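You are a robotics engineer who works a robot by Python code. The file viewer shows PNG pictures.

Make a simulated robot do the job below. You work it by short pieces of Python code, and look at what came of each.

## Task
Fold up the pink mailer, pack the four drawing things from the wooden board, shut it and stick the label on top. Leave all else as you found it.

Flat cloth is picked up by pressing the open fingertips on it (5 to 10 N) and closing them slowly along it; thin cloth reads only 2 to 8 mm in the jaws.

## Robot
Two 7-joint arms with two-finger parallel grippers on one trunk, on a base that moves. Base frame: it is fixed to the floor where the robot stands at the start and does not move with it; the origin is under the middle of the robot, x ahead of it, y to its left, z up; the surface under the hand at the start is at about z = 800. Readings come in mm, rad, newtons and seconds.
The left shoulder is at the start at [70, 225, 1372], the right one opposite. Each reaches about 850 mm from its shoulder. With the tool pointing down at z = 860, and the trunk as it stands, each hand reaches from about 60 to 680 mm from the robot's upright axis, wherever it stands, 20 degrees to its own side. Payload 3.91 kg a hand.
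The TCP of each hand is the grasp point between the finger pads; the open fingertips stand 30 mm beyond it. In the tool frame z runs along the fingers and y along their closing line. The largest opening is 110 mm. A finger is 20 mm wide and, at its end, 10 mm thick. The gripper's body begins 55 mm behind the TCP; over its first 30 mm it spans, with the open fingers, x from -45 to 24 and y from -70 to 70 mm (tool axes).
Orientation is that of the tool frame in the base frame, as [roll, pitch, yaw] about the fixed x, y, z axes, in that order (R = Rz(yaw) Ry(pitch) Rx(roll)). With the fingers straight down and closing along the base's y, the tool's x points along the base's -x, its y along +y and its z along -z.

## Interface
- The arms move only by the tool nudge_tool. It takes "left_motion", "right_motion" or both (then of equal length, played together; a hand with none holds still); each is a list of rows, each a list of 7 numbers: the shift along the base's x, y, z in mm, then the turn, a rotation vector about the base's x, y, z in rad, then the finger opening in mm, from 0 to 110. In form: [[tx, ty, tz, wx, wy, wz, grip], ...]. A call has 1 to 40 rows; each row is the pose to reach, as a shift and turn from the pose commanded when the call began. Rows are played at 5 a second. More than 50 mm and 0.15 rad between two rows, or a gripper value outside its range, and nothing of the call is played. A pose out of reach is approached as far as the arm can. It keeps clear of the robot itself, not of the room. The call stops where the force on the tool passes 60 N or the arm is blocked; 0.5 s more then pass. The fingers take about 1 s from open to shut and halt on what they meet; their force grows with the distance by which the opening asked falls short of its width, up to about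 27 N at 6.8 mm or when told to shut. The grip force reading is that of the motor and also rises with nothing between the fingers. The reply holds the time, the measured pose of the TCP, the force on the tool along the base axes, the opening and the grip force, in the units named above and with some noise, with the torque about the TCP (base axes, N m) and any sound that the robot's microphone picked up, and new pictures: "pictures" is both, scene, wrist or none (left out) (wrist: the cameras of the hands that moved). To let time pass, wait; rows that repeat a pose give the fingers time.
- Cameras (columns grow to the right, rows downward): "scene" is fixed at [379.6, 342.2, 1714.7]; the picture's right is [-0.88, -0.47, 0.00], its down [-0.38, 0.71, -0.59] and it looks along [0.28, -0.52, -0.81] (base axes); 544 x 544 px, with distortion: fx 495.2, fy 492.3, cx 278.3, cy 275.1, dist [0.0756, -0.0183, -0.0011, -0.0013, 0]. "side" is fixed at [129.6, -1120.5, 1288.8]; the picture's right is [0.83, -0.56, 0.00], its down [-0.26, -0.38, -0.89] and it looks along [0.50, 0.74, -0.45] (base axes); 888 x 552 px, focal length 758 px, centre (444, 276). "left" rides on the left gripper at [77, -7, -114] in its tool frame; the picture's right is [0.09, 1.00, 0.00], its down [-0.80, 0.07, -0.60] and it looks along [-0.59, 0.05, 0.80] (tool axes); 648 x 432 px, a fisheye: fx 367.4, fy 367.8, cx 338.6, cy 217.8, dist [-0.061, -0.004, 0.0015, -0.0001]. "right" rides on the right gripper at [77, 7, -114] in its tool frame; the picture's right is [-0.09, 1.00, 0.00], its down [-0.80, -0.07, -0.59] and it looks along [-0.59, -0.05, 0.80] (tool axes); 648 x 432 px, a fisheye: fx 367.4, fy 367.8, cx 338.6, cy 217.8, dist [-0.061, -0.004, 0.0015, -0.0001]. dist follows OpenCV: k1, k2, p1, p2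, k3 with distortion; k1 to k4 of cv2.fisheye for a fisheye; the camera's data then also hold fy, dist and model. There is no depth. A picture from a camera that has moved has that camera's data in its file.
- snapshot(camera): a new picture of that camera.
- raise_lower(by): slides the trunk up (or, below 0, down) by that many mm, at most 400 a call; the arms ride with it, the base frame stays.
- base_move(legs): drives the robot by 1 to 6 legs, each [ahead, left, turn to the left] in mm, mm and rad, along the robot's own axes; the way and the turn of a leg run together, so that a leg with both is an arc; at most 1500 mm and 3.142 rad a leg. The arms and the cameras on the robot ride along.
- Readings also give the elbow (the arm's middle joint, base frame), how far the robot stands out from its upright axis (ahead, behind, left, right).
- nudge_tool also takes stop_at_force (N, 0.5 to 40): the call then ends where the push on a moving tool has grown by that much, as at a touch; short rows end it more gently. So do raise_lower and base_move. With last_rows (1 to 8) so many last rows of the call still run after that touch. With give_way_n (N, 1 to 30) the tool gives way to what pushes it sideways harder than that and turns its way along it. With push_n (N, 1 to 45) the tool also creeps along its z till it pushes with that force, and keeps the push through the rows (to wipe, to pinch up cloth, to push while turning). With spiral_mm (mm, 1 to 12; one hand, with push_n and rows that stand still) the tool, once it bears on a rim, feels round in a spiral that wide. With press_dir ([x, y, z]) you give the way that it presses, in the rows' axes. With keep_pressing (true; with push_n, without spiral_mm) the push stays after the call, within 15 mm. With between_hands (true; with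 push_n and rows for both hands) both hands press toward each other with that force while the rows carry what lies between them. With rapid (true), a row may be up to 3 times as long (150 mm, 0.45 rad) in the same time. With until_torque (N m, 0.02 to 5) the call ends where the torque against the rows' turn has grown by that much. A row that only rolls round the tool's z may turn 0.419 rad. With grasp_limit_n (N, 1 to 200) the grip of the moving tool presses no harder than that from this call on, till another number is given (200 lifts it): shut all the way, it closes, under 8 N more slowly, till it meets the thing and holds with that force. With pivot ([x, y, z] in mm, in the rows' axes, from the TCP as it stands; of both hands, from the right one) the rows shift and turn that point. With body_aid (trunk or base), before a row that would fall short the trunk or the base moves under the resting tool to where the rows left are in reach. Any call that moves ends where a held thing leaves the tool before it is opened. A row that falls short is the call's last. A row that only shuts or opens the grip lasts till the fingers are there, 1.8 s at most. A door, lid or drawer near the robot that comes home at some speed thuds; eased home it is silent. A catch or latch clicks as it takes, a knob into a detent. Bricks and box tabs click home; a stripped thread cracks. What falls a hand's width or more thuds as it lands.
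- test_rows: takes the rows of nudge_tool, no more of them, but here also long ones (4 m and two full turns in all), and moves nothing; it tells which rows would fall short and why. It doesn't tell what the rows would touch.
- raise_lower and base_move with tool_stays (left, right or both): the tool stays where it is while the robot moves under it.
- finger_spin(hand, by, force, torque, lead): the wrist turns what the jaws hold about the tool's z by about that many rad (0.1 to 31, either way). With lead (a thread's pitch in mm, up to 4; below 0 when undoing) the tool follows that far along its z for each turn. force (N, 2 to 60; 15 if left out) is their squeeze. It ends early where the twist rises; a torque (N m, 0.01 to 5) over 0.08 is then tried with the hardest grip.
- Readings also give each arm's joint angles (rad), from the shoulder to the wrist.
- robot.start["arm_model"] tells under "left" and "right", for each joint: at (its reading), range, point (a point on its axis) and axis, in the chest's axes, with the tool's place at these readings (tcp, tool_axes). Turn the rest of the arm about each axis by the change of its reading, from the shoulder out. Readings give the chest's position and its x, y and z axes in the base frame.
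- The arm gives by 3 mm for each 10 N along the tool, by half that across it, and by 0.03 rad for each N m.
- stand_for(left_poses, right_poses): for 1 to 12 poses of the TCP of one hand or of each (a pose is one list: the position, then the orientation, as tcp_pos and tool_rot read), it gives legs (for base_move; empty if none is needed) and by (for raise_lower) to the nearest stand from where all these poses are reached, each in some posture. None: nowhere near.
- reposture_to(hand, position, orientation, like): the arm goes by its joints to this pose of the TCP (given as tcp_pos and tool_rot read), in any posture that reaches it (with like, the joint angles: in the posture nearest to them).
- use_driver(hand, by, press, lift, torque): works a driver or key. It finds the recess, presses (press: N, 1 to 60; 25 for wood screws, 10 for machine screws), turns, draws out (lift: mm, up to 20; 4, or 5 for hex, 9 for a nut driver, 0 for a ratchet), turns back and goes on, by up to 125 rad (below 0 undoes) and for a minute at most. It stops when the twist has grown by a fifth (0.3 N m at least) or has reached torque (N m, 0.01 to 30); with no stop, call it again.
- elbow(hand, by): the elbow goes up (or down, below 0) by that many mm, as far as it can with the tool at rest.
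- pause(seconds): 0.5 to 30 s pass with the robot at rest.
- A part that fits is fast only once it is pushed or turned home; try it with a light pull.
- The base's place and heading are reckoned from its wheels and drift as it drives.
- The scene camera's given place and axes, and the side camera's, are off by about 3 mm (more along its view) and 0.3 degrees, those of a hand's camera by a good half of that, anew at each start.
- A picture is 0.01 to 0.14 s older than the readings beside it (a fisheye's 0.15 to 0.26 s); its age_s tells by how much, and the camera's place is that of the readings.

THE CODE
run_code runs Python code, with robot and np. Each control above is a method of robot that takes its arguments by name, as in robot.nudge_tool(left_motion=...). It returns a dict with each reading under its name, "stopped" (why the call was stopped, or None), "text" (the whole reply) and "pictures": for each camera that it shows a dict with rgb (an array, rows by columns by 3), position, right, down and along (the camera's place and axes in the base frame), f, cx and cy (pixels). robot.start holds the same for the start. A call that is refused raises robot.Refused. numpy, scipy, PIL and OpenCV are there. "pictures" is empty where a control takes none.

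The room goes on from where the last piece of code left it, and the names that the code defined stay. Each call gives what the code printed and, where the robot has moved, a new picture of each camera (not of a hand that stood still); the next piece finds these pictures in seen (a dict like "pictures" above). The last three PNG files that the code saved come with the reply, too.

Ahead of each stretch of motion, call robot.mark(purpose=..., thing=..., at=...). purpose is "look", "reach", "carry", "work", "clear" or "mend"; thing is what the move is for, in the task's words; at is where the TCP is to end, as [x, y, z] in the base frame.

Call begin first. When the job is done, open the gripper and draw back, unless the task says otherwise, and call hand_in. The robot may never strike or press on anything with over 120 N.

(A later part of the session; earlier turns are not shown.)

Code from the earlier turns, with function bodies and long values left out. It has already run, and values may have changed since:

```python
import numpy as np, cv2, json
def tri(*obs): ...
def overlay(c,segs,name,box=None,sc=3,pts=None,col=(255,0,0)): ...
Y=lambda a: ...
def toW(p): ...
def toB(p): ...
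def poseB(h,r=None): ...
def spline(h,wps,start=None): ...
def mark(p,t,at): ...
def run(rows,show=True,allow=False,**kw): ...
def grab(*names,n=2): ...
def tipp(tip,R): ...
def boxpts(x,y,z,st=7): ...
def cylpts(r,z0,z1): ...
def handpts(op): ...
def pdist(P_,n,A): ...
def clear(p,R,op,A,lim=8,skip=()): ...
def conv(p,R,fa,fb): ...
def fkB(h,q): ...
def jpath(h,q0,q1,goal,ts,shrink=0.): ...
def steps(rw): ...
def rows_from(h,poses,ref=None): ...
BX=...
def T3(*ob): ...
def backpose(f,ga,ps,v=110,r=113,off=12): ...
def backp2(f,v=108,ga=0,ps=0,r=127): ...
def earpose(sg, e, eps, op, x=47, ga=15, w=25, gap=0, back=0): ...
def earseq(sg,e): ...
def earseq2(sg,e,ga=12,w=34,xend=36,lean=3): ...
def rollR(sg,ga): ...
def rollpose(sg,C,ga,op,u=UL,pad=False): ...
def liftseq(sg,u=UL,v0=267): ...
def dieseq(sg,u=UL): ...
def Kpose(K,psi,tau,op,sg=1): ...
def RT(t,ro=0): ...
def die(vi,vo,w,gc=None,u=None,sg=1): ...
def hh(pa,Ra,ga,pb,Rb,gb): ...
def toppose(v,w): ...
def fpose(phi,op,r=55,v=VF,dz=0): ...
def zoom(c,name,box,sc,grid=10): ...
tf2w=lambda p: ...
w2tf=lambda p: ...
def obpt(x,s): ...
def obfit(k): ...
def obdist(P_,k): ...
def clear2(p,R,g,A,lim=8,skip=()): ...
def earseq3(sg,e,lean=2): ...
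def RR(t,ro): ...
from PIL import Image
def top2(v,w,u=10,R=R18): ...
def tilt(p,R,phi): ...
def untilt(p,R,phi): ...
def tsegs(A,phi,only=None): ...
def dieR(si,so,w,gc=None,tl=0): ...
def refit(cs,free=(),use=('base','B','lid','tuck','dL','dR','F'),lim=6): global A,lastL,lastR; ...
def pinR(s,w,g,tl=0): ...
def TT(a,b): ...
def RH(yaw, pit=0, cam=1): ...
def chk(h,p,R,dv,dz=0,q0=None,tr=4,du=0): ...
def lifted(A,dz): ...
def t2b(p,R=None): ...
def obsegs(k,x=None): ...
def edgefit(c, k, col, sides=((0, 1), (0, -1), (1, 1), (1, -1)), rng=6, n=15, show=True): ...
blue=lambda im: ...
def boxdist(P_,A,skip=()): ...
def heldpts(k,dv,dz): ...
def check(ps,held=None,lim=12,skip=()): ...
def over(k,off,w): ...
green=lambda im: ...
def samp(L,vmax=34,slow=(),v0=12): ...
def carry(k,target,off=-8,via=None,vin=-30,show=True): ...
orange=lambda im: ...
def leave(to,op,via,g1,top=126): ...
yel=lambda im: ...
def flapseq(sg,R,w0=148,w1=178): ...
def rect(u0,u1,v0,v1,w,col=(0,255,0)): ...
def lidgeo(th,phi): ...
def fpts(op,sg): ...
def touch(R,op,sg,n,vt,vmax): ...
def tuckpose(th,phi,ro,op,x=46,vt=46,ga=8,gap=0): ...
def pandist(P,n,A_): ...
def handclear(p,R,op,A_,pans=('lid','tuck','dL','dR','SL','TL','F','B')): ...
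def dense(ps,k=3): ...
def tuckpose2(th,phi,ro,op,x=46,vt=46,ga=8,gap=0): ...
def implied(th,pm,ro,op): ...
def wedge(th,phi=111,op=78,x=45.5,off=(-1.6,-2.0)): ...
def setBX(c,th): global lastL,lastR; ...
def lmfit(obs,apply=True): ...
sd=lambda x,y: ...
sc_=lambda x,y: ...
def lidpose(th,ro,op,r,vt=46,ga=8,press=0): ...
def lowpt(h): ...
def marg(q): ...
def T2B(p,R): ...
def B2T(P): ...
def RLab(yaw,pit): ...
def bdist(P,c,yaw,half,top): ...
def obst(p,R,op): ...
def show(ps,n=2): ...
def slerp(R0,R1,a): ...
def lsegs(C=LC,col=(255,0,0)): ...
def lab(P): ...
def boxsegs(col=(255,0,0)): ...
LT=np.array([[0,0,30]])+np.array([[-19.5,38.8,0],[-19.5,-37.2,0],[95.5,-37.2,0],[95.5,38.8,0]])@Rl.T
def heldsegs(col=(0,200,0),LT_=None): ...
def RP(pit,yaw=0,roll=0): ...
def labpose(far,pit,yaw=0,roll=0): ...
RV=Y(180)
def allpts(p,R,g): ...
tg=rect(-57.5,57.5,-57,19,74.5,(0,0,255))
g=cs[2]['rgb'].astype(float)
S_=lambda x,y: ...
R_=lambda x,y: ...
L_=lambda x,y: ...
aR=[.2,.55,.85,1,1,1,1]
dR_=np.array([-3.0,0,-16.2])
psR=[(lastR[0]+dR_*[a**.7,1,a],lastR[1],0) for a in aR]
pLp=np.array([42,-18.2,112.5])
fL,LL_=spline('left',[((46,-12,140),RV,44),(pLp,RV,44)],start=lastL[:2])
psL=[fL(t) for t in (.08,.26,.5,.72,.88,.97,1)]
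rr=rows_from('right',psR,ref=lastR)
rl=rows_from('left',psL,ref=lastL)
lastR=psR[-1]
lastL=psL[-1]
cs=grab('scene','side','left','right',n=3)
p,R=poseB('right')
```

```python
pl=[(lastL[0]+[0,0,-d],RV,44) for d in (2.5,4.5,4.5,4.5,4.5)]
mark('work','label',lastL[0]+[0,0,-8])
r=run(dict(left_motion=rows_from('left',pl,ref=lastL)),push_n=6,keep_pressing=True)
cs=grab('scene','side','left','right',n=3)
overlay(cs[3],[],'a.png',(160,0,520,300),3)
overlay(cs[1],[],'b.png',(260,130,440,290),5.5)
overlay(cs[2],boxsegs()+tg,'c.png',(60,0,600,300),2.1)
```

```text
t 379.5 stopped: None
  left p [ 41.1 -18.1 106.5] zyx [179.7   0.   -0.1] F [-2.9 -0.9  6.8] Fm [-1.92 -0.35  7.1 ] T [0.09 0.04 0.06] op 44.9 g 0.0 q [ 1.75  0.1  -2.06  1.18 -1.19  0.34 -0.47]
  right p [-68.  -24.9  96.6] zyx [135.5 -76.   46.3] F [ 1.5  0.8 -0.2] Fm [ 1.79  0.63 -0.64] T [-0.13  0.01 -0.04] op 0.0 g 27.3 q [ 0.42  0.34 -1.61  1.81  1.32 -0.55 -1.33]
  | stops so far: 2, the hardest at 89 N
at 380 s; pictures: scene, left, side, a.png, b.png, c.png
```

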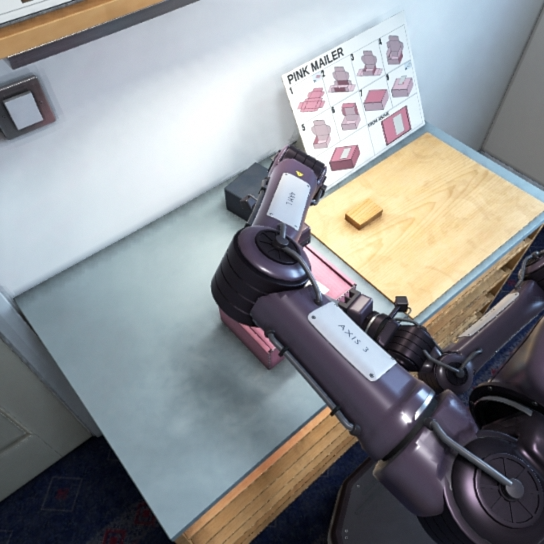

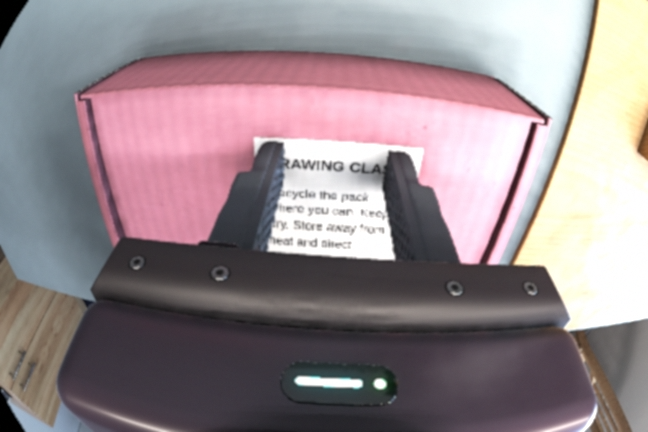

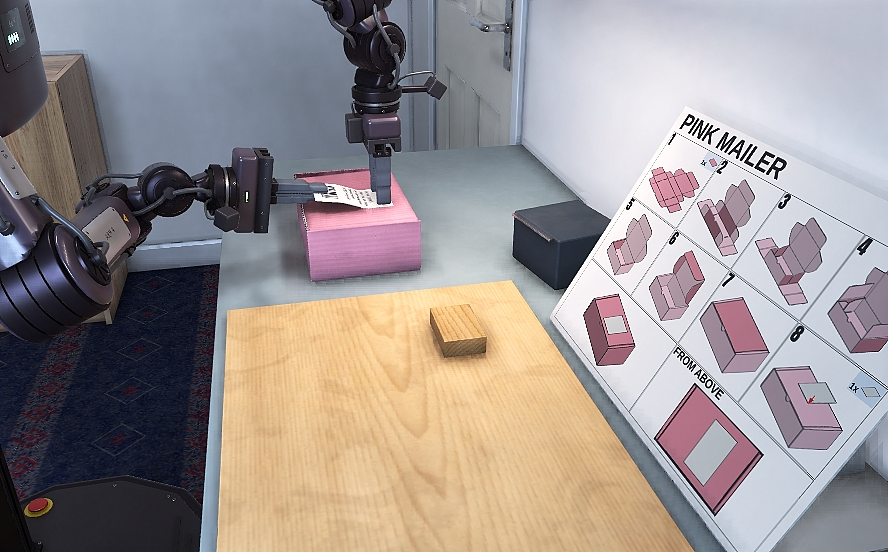

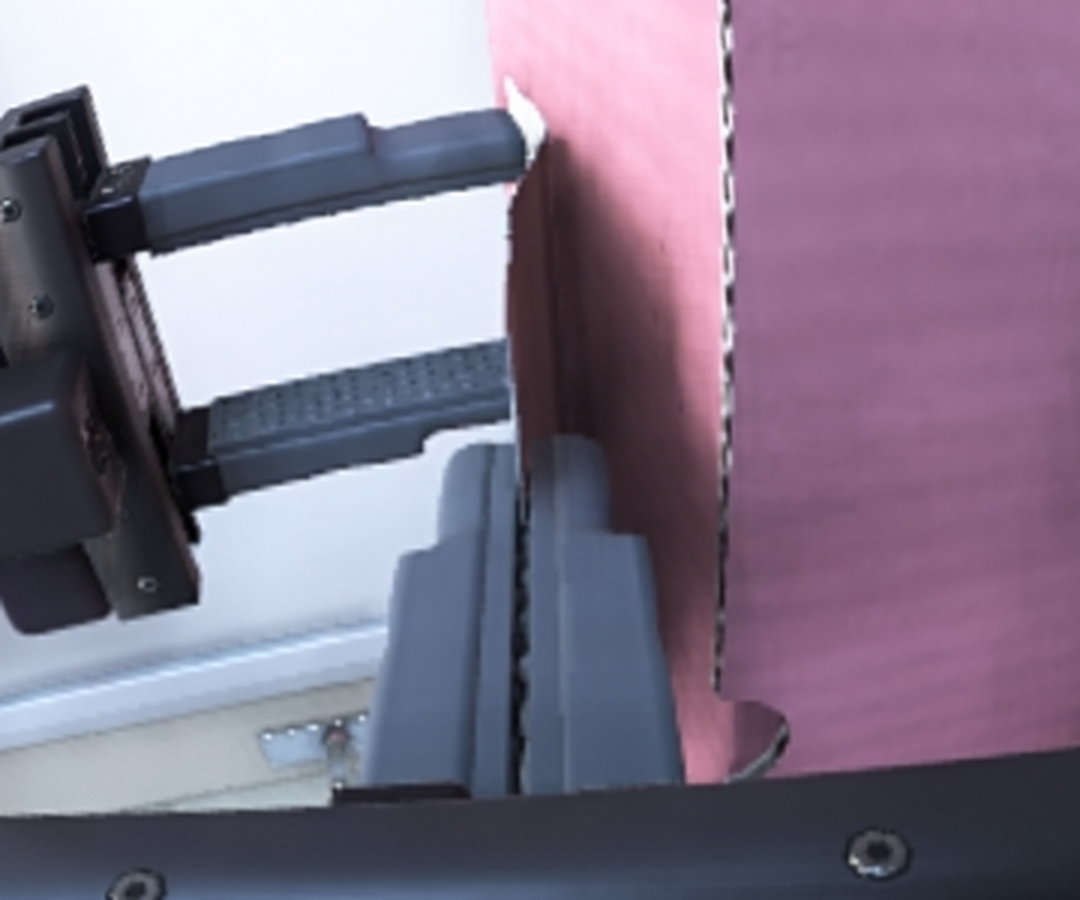

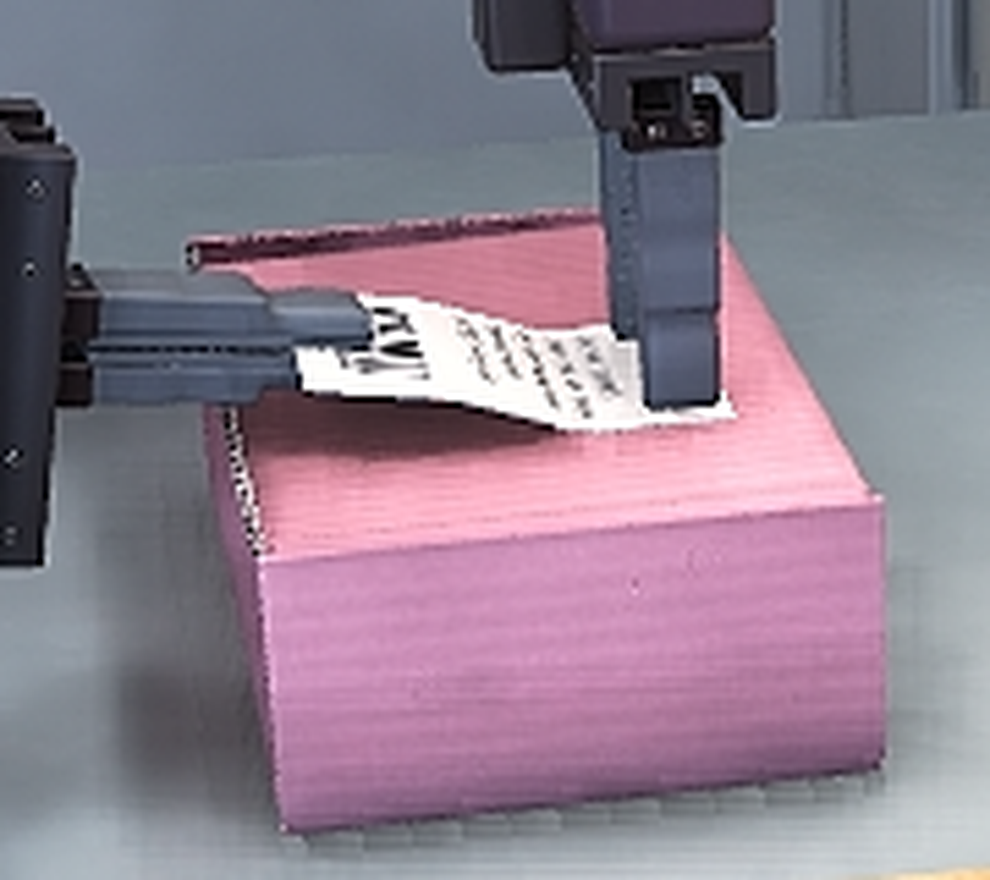

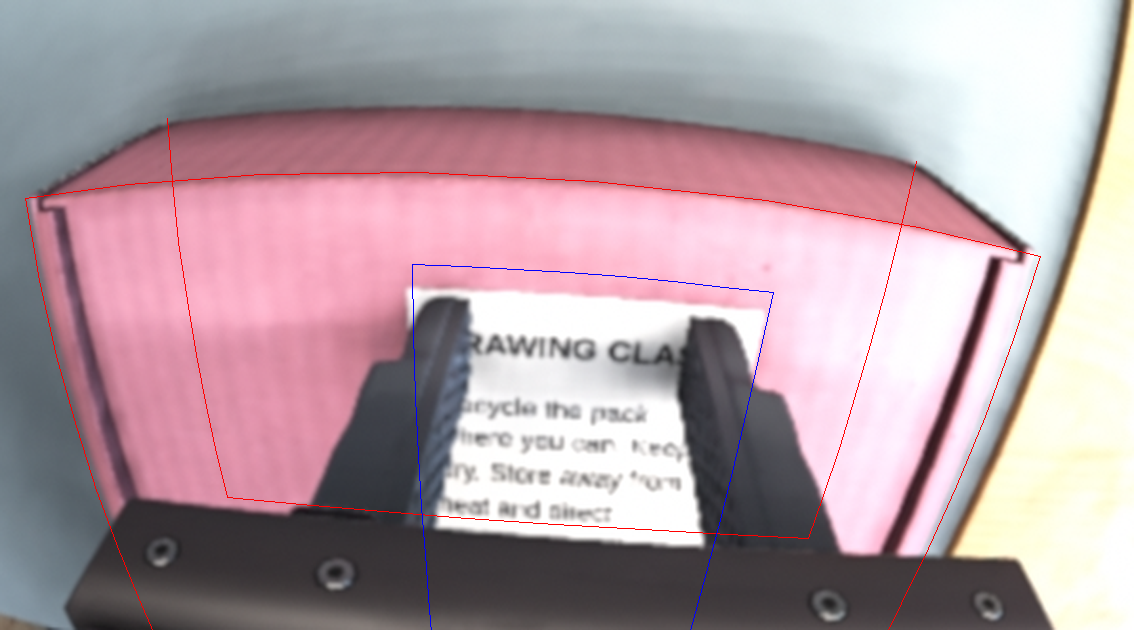

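```python
p0=poseB('right')[0]; p0=lastR[0]+[0.8,0,0]; zr=lastR[1][:,2]
seq=[(0,1.5,8),(0,2.5,8),(2,2.5,8),(10,2.5,8),(24,2.5,8),(42,3,8),(60,6,8),(75,12,30),(84,18,55),(88,21,60)]
psR=[(p0-zr*d+[0,0,h_],lastR[1],g) for d,h_,g in seq]
for a in psR: print(a[0].round(0),round(obst(*a)['f+','box'],1),end=' | ')
rr=rows_from('right',psR,ref=lastR); print(robot.test_rows(right_motion=rr)['text'])
mark('clear','label',psR[-1][0])
r=run(dict(right_motion=rr))
lastR=(*poseB('right'),60)
cs=grab('scene','side','left','right',n=3)
overlay(cs[3],[],'a.png',(160,0,520,300),3)
overlay(cs[1],[],'b.png',(260,130,440,290),5.5)
overlay(cs[2],boxsegs()+tg,'c.png',(60,0,600,300),2.1)
```

```text
[-68. -24.  98.] 1.5 | [-68. -24.  99.] 2.5 | [-70. -25. 100.] 2.8 | [-78. -26. 101.] 4.1 | [-92. -29. 103.] 6.7 | [-109.  -32.  107.] 10.5 | [-126.  -35.  113.] 25.5 | [-141.  -38.  121.] 38.6 | [-150.  -39.  129.] 47.8 | [-154.  -40.  133.] 52.2 | every row is in reach
t 382.7 stopped: None
  left p [ 41.1 -18.1 106.4] zyx [179.7  -0.1  -0.1] F [-1.7 -1.1  5.8]  T [ 0.12 -0.03  0.03] op 44.9 g 0.0 q [ 1.75  0.1  -2.06  1.17 -1.19  0.34 -0.47]
  right p [-154.5  -39.7  133.3] zyx [136.4 -75.6  47.6] F [-0.5 -0.4 -0.7]  T [-0.05  0.   -0.03] op 59.5 g 0.0 q [-0.07  0.36 -1.37  2.12  1.22 -0.24 -1.71]
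  | stops so far: 2, the hardest at 89 N
at 383 s; pictures: scene, right, side, a.png, b.png, c.png
```

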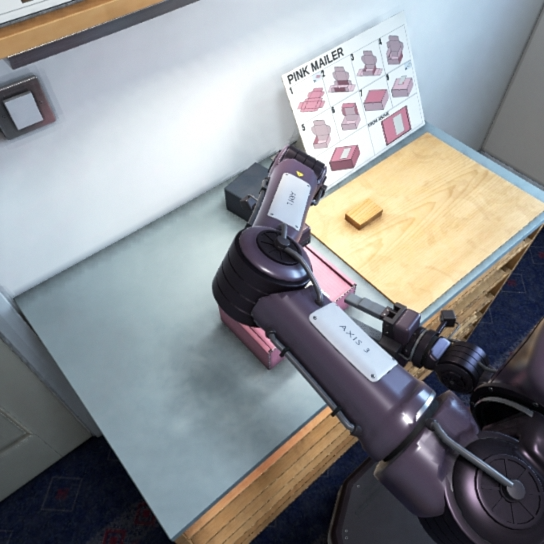

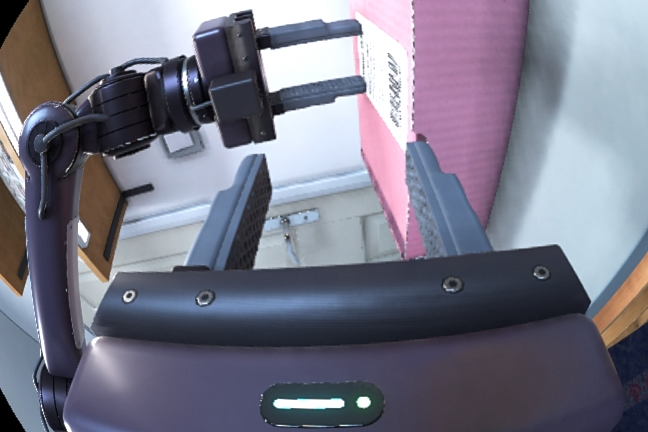

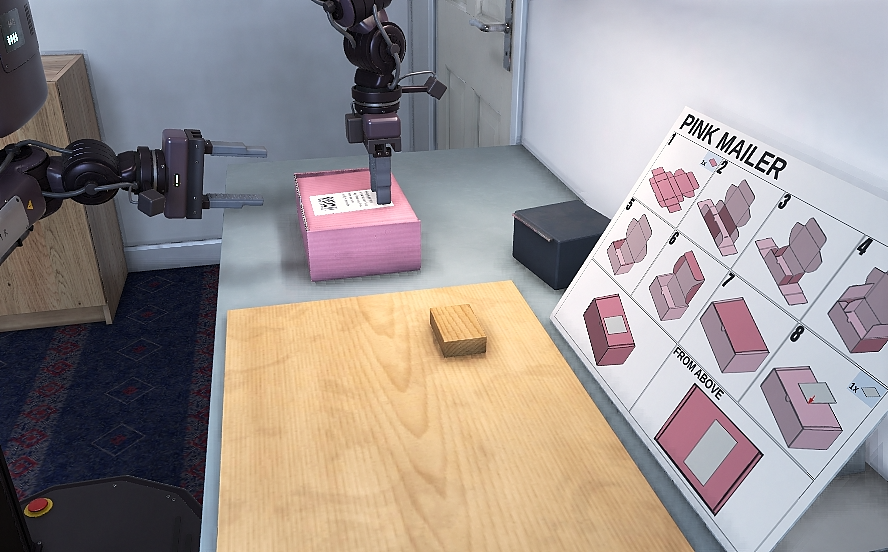

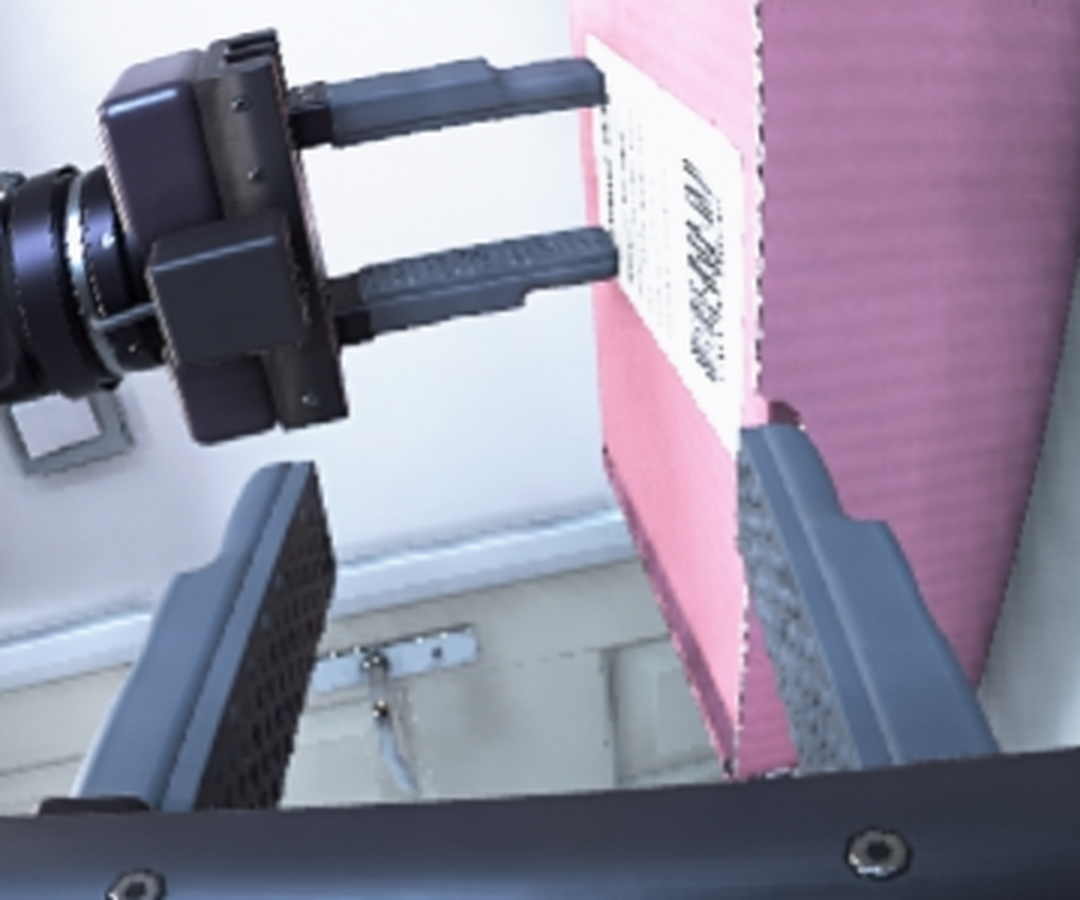

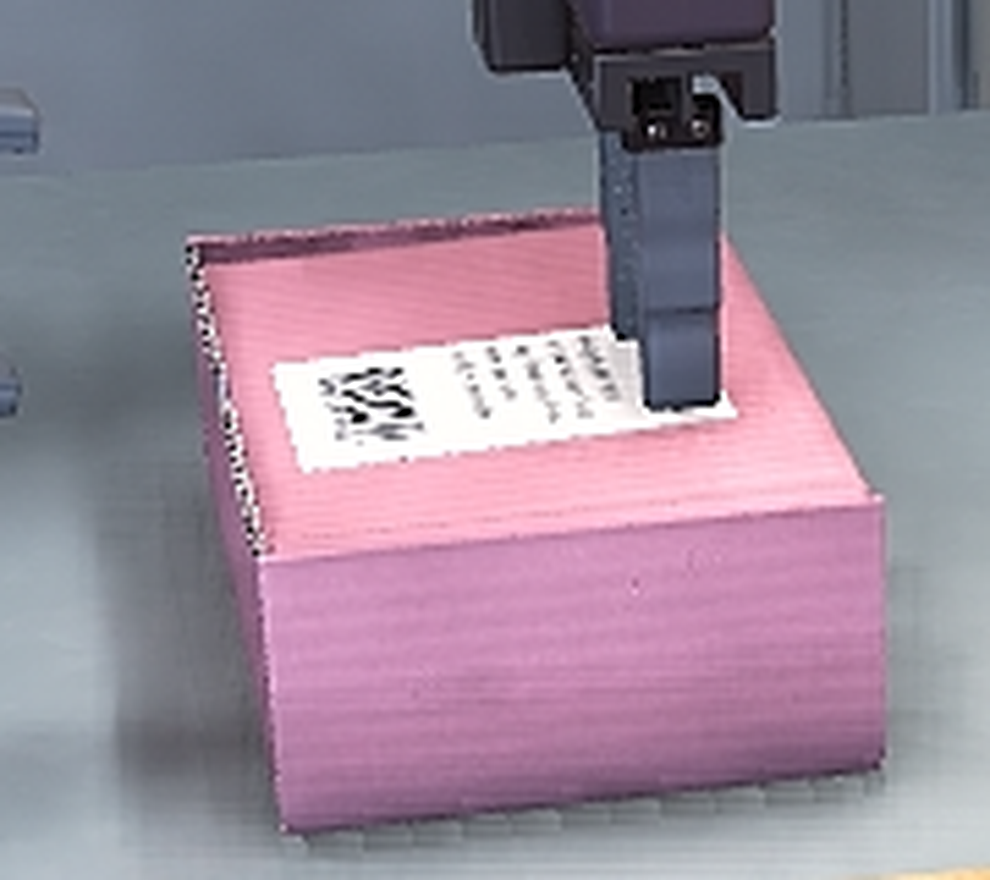

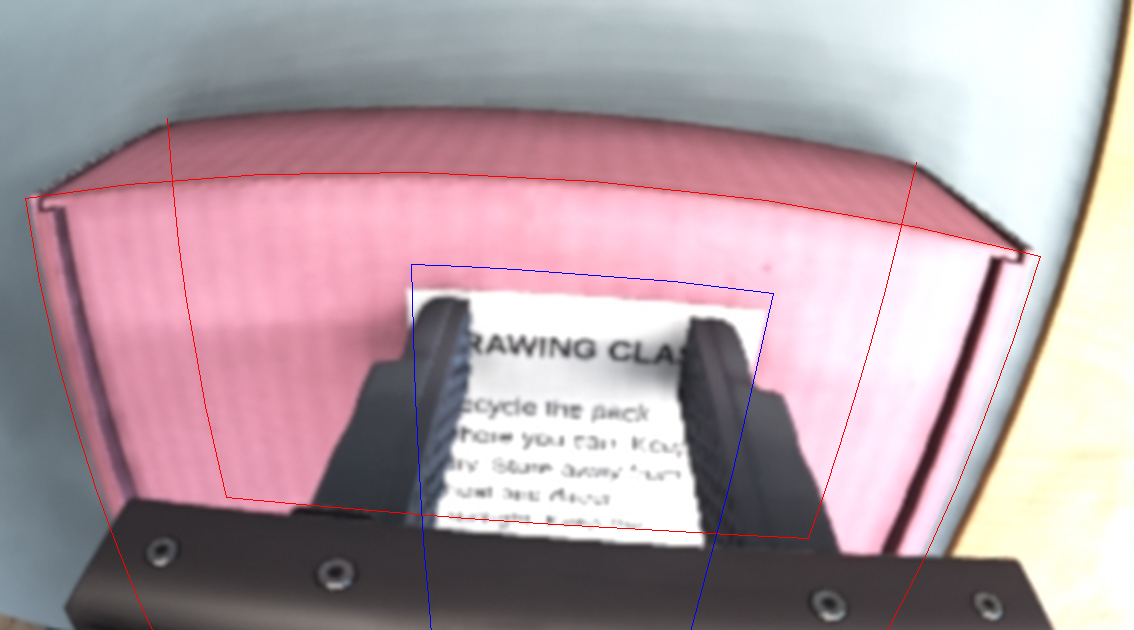

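```python
ref=(np.zeros(3),RV)
rows=rows_from('left',[(np.array([-d,0,0.]),RV,44) for d in (0,2,5,9,12)],ref=ref)
p=poseB('left')[0]
mark('work','label',p+[-12,0,0])
old=cs
r=run(dict(left_motion=rows),push_n=8,keep_pressing=True)
cs=grab('scene','side','left','right',n=3)
a=overlay(old[1],[],None,(290,160,430,290),4.5); b=overlay(cs[1],[],None,(290,160,430,290),4.5)
I=Image.new('RGB',(a.width*2,a.height)); I.paste(a,(0,0)); I.paste(b,(a.width,0)); I.save('b.png')
overlay(cs[2],boxsegs()+tg,'c.png',(60,0,600,300),2.1)
```

```text
t 384.2 stopped: None
  left p [ 31.6 -18.2 105.3] zyx [179.7  -0.6   0.1] F [3.7 0.2 7.4]  T [ 0.16 -0.2  -0.07] op 45.0 g 0.0 q [ 1.76  0.13 -2.05  1.25 -1.19  0.3  -0.44]
  right p [-154.1  -39.8  133.2] zyx [136.1 -75.6  47.3] F [-0.2  0.   0.5]  T [-0.    0.03  0.01] op 59.5 g 0.1 q [-0.07  0.36 -1.37  2.12  1.22 -0.24 -1.71]
  | stops so far: 2, the hardest at 89 N
at 384 s; pictures: scene, left, side, b.png, c.png
```

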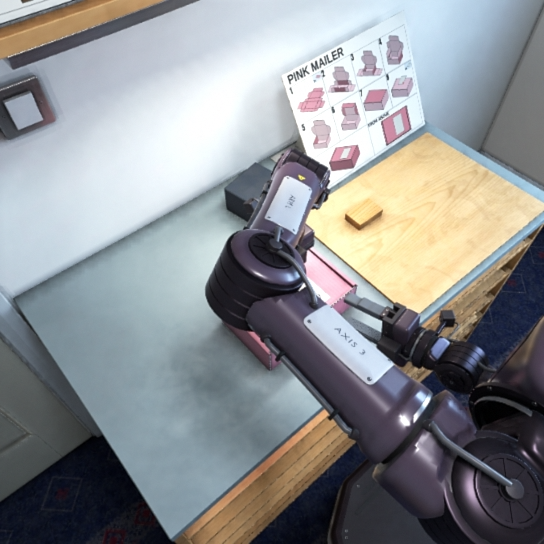

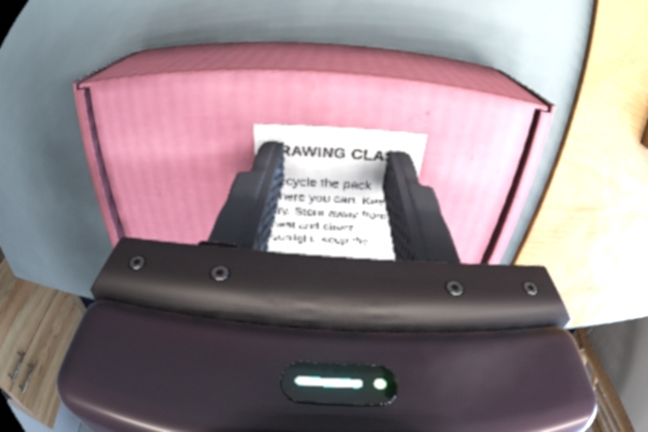

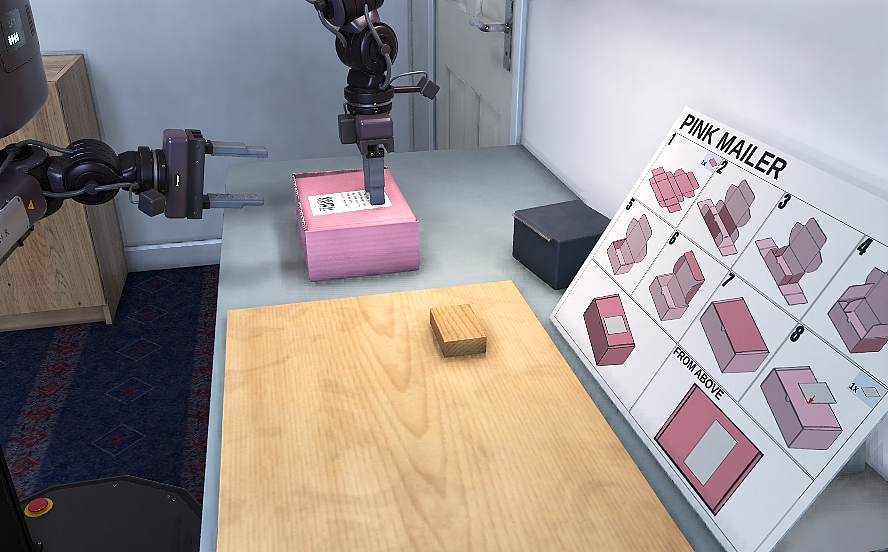

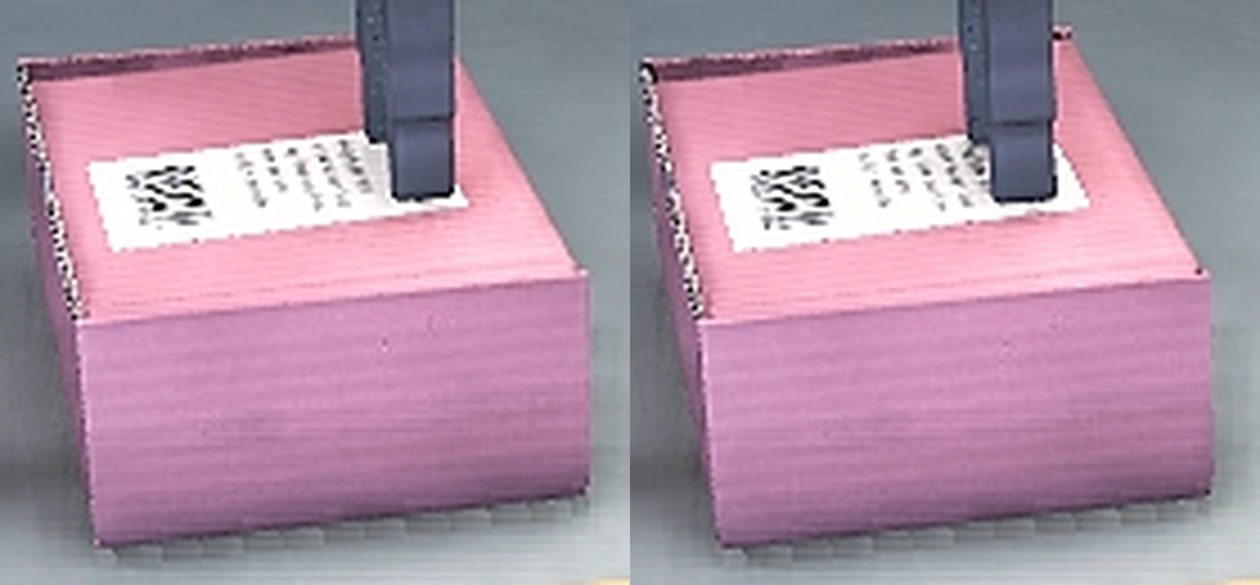

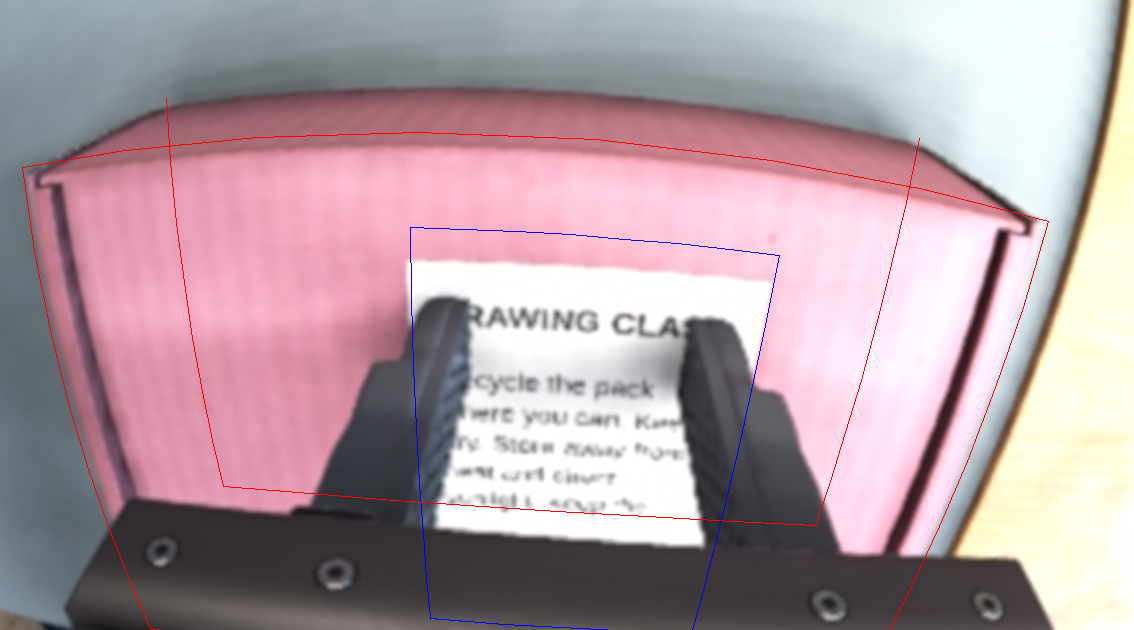

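```python
setBX(toW([-2.4,0,0])[:2],BX['th'])
p=poseB('left')[0]; lastL=(p+[-2.3,0,-2.1],RV,44); print(lastL[0])
def presspath(u0,u1,w0,w1,v=-18.3):
    return [(np.array(q,float),RV,44) for q in [(u0+1,v,w0+4),(u0,v,w0+11),(u0+(u1-u0)*.35,v,w0+15),(u0+(u1-u0)*.8,v,w1+13),(u1,v,w1+7),(u1,v,w1+2),(u1,v,w1),(u1,v,w1),(u1,v,w1),(u1,v,w1)]]
pl=presspath(p[0]-1,-4.5,lastL[0][2],103.5)
mark('work','label',pl[-1][0])
r=run(dict(left_motion=rows_from('left',pl,ref=lastL)))
lastL=pl[-1]
cs=grab('scene','side','left','right',n=2)
overlay(cs[1],boxsegs(),'b.png',(280,140,440,290),6)
```

```text
[ 31.75 -18.16 103.17]
t 386.3 stopped: None
  left p [ -6.4 -18.1 103.8] zyx [-179.9   -0.3    0.1] F [-1.1  0.   5.5] Fm [-1.23 -0.2   6.02] T [ 0.02 -0.03 -0.04] op 45.0 g 0.0 q [ 1.76  0.21 -2.    1.44 -1.2   0.23 -0.33]
  right p [-152.3  -39.8  133.6] zyx [136.4 -75.6  47.6] F [ 0.4 -0.5  0.2] Fm [-0.56  0.11  0.27] T [ 0.01  0.   -0.01] op 59.5 g 0.0 q [-0.07  0.36 -1.37  2.12  1.22 -0.24 -1.71]
  | stops so far: 2, the hardest at 89 N
at 386 s; pictures: scene, left, side, b.png
```

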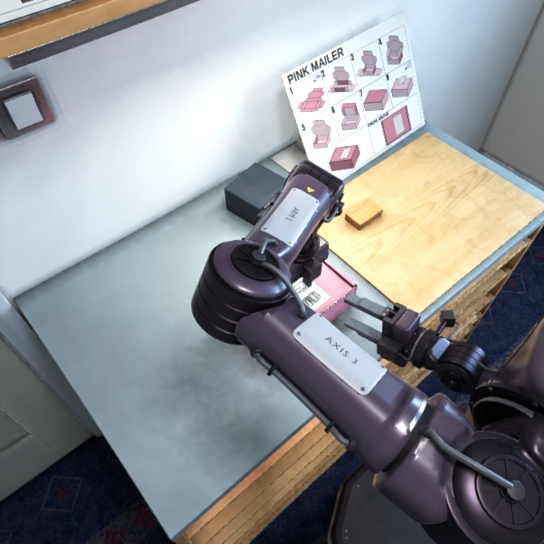

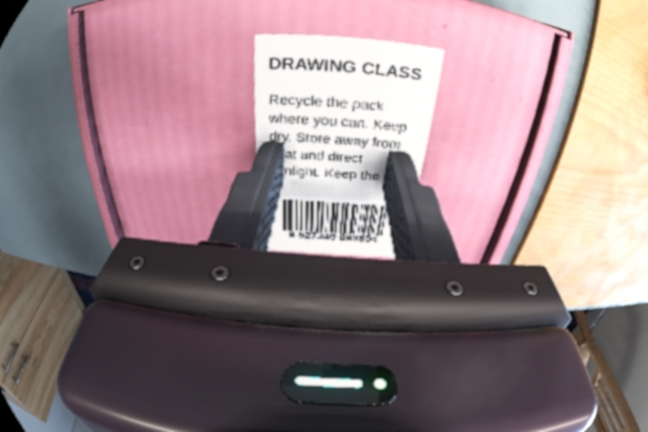

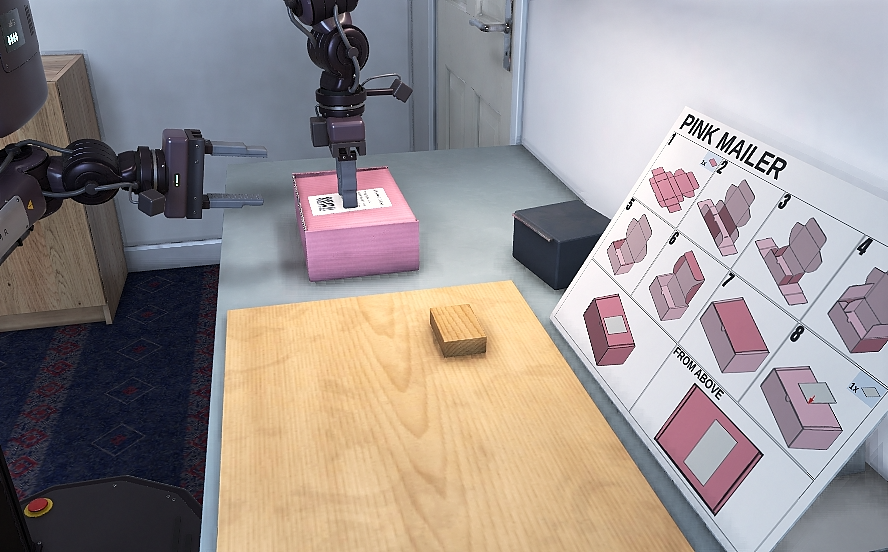

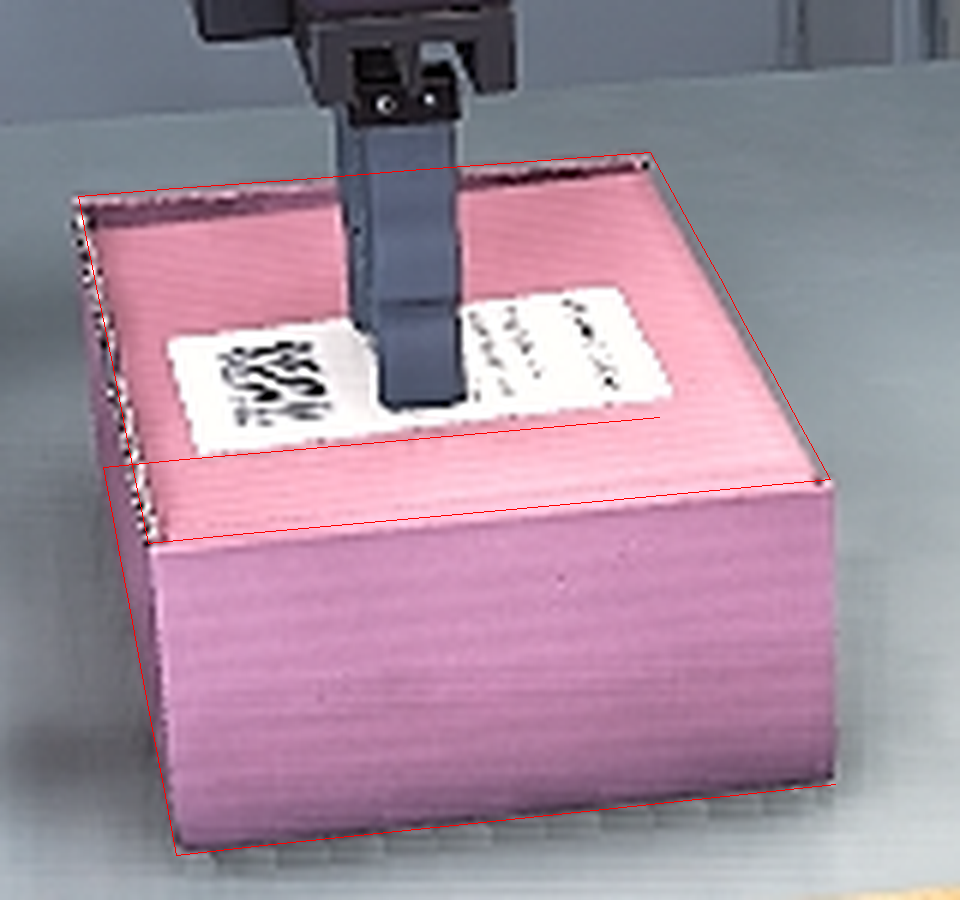

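```python
w0=lastL[0][2]-1.6
pl=[(np.array([-4.5,-18.3,w0]),RV,44)]*4+presspath(-5.5,-42.5,w0,w0-1.6)+[(np.array([-42.5,-18.3,w0-1.6]),RV,44)]
rl=rows_from('left',pl,ref=lastL)
mark('work','label',pl[-1][0])
r=run(dict(left_motion=rl))
lastL=pl[-1]
cs=grab('scene','side','left','right',n=2)
overlay(cs[1],[],'b.png',(280,140,440,290),6)
```

```text
t 389.4 stopped: None
  left p [-43.3 -17.2 102.9] zyx [-179.9   -0.5   -0. ] F [-1.3 -0.5 11.4] Fm [-1.47  0.38 11.34] T [ 0.07 -0.08  0.03] op 45.0 g 0.1 q [ 1.76  0.26 -1.97  1.6  -1.21  0.16 -0.23]
  right p [-152.5  -39.7  133.7] zyx [136.4 -75.6  47.6] F [-0.4  0.5 -0.6] Fm [-0.18 -0.26 -0.06] T [0.02 0.03 0.01] op 59.5 g 0.1 q [-0.07  0.36 -1.36  2.12  1.22 -0.24 -1.71]
  | stops so far: 2, the hardest at 89 N
at 389 s; pictures: scene, left, side, b.png
```

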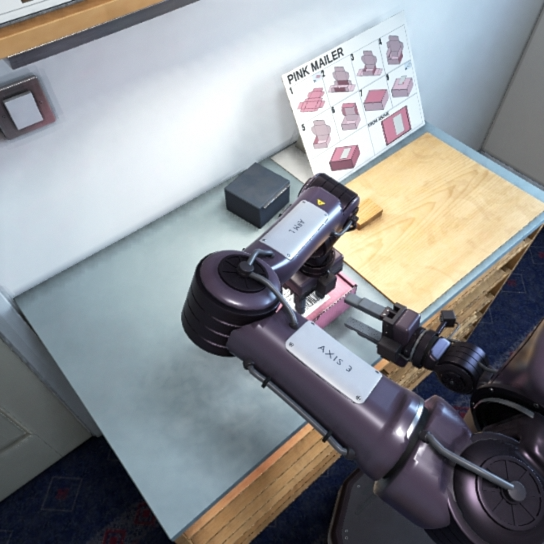

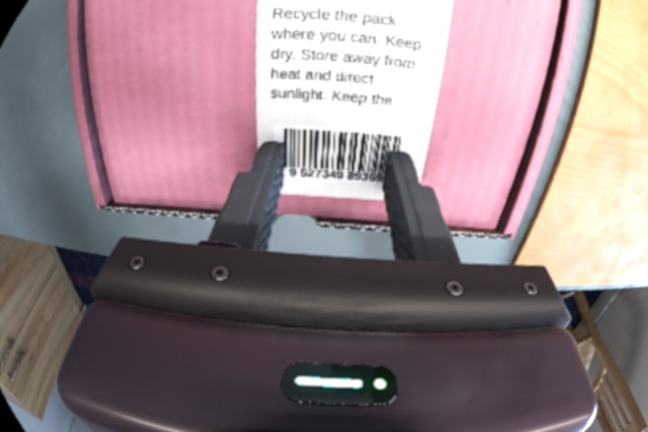

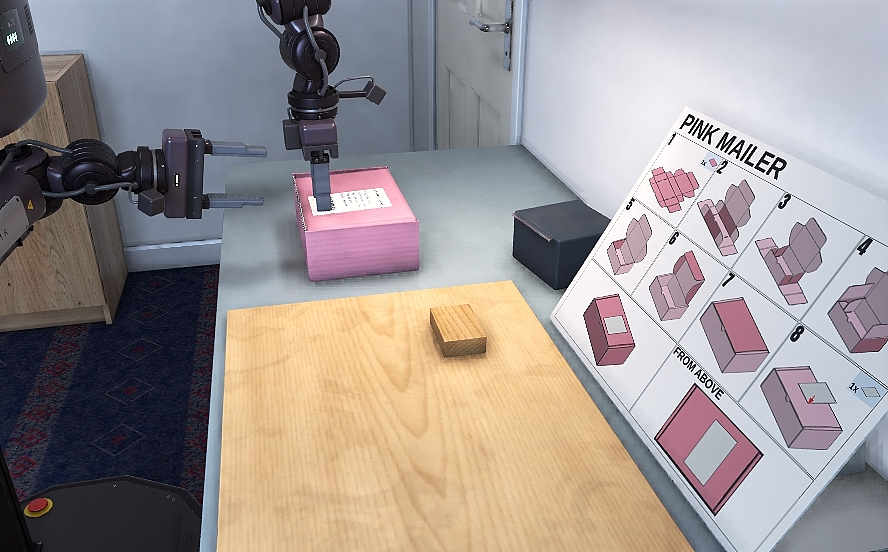

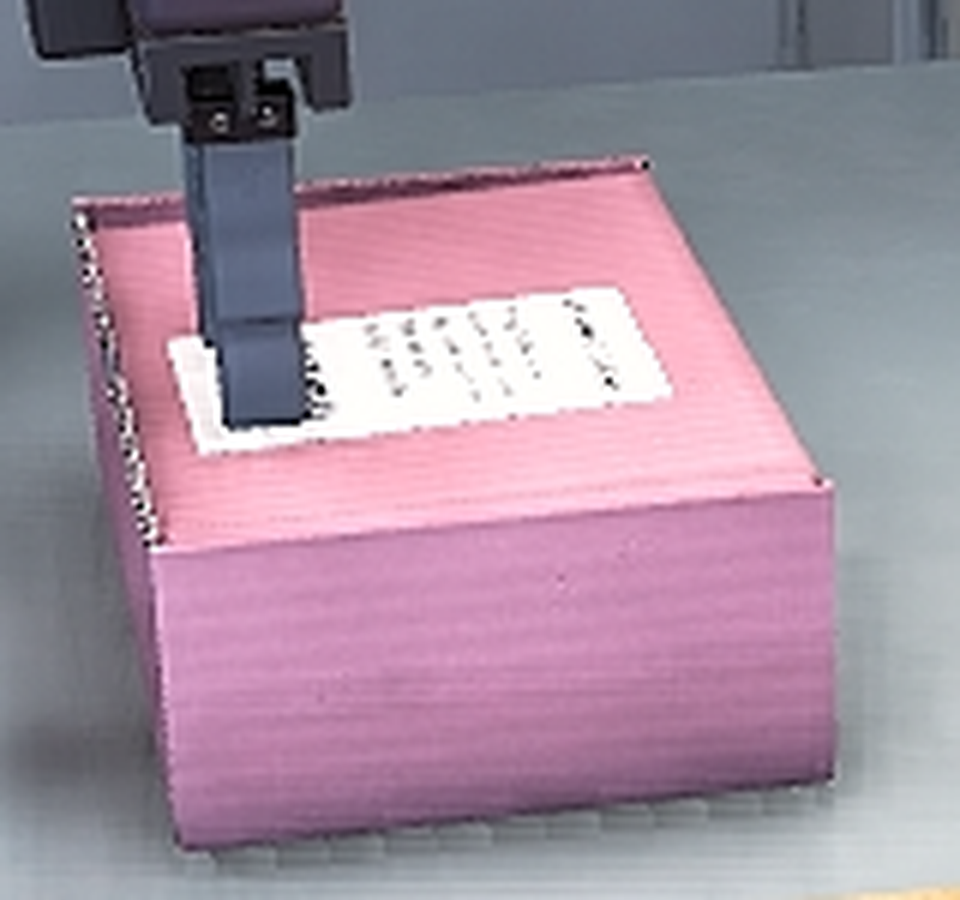

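```python
fL,LL_=spline('left',[((-42,-17,135),RV,44),((-42,25,190),RV,65),((-42,120,222),RV,80),((-42,215,228),RV,80)],start=lastL[:2])
pl=[fL(t) for t in samp(LL_,38,v0=7)]
rl=rows_from('left',pl,ref=lastL); print(len(rl),robot.test_rows(left_motion=rl)['text'])
mark('clear','mailer',pl[-1][0])
r=run(dict(left_motion=rl))
lastL=(*poseB('left'),80)
cs=grab('scene','side','left','right',n=4)
overlay(cs[0],[],'a.png',(210,225,370,380),6)
overlay(cs[1],[],'b.png',(280,140,440,290),6)
overlay(cs[3],[],'c.png',(280,0,560,280),3.4)
```

```text
11 every row is in reach
t 392.1 stopped: None
  left p [-42.7 215.5 226.6] zyx [-179.9   -0.2   -0.3] F [ 0.3  0.2 -0.1]  T [-0.01 -0.03  0.02] op 80.4 g 0.1 q [ 2.25  0.86 -2.22  1.84 -1.35  0.38 -0.68]
  right p [-151.1  -38.7  132.3] zyx [136.  -75.5  47.1] F [ 0.7  0.2 -0.2]  T [-0.   -0.02  0.01] op 59.5 g 0.0 q [-0.07  0.36 -1.37  2.12  1.22 -0.24 -1.71]
  | stops so far: 2, the hardest at 89 N
at 392 s; pictures: scene, left, side, a.png, b.png, c.png
```

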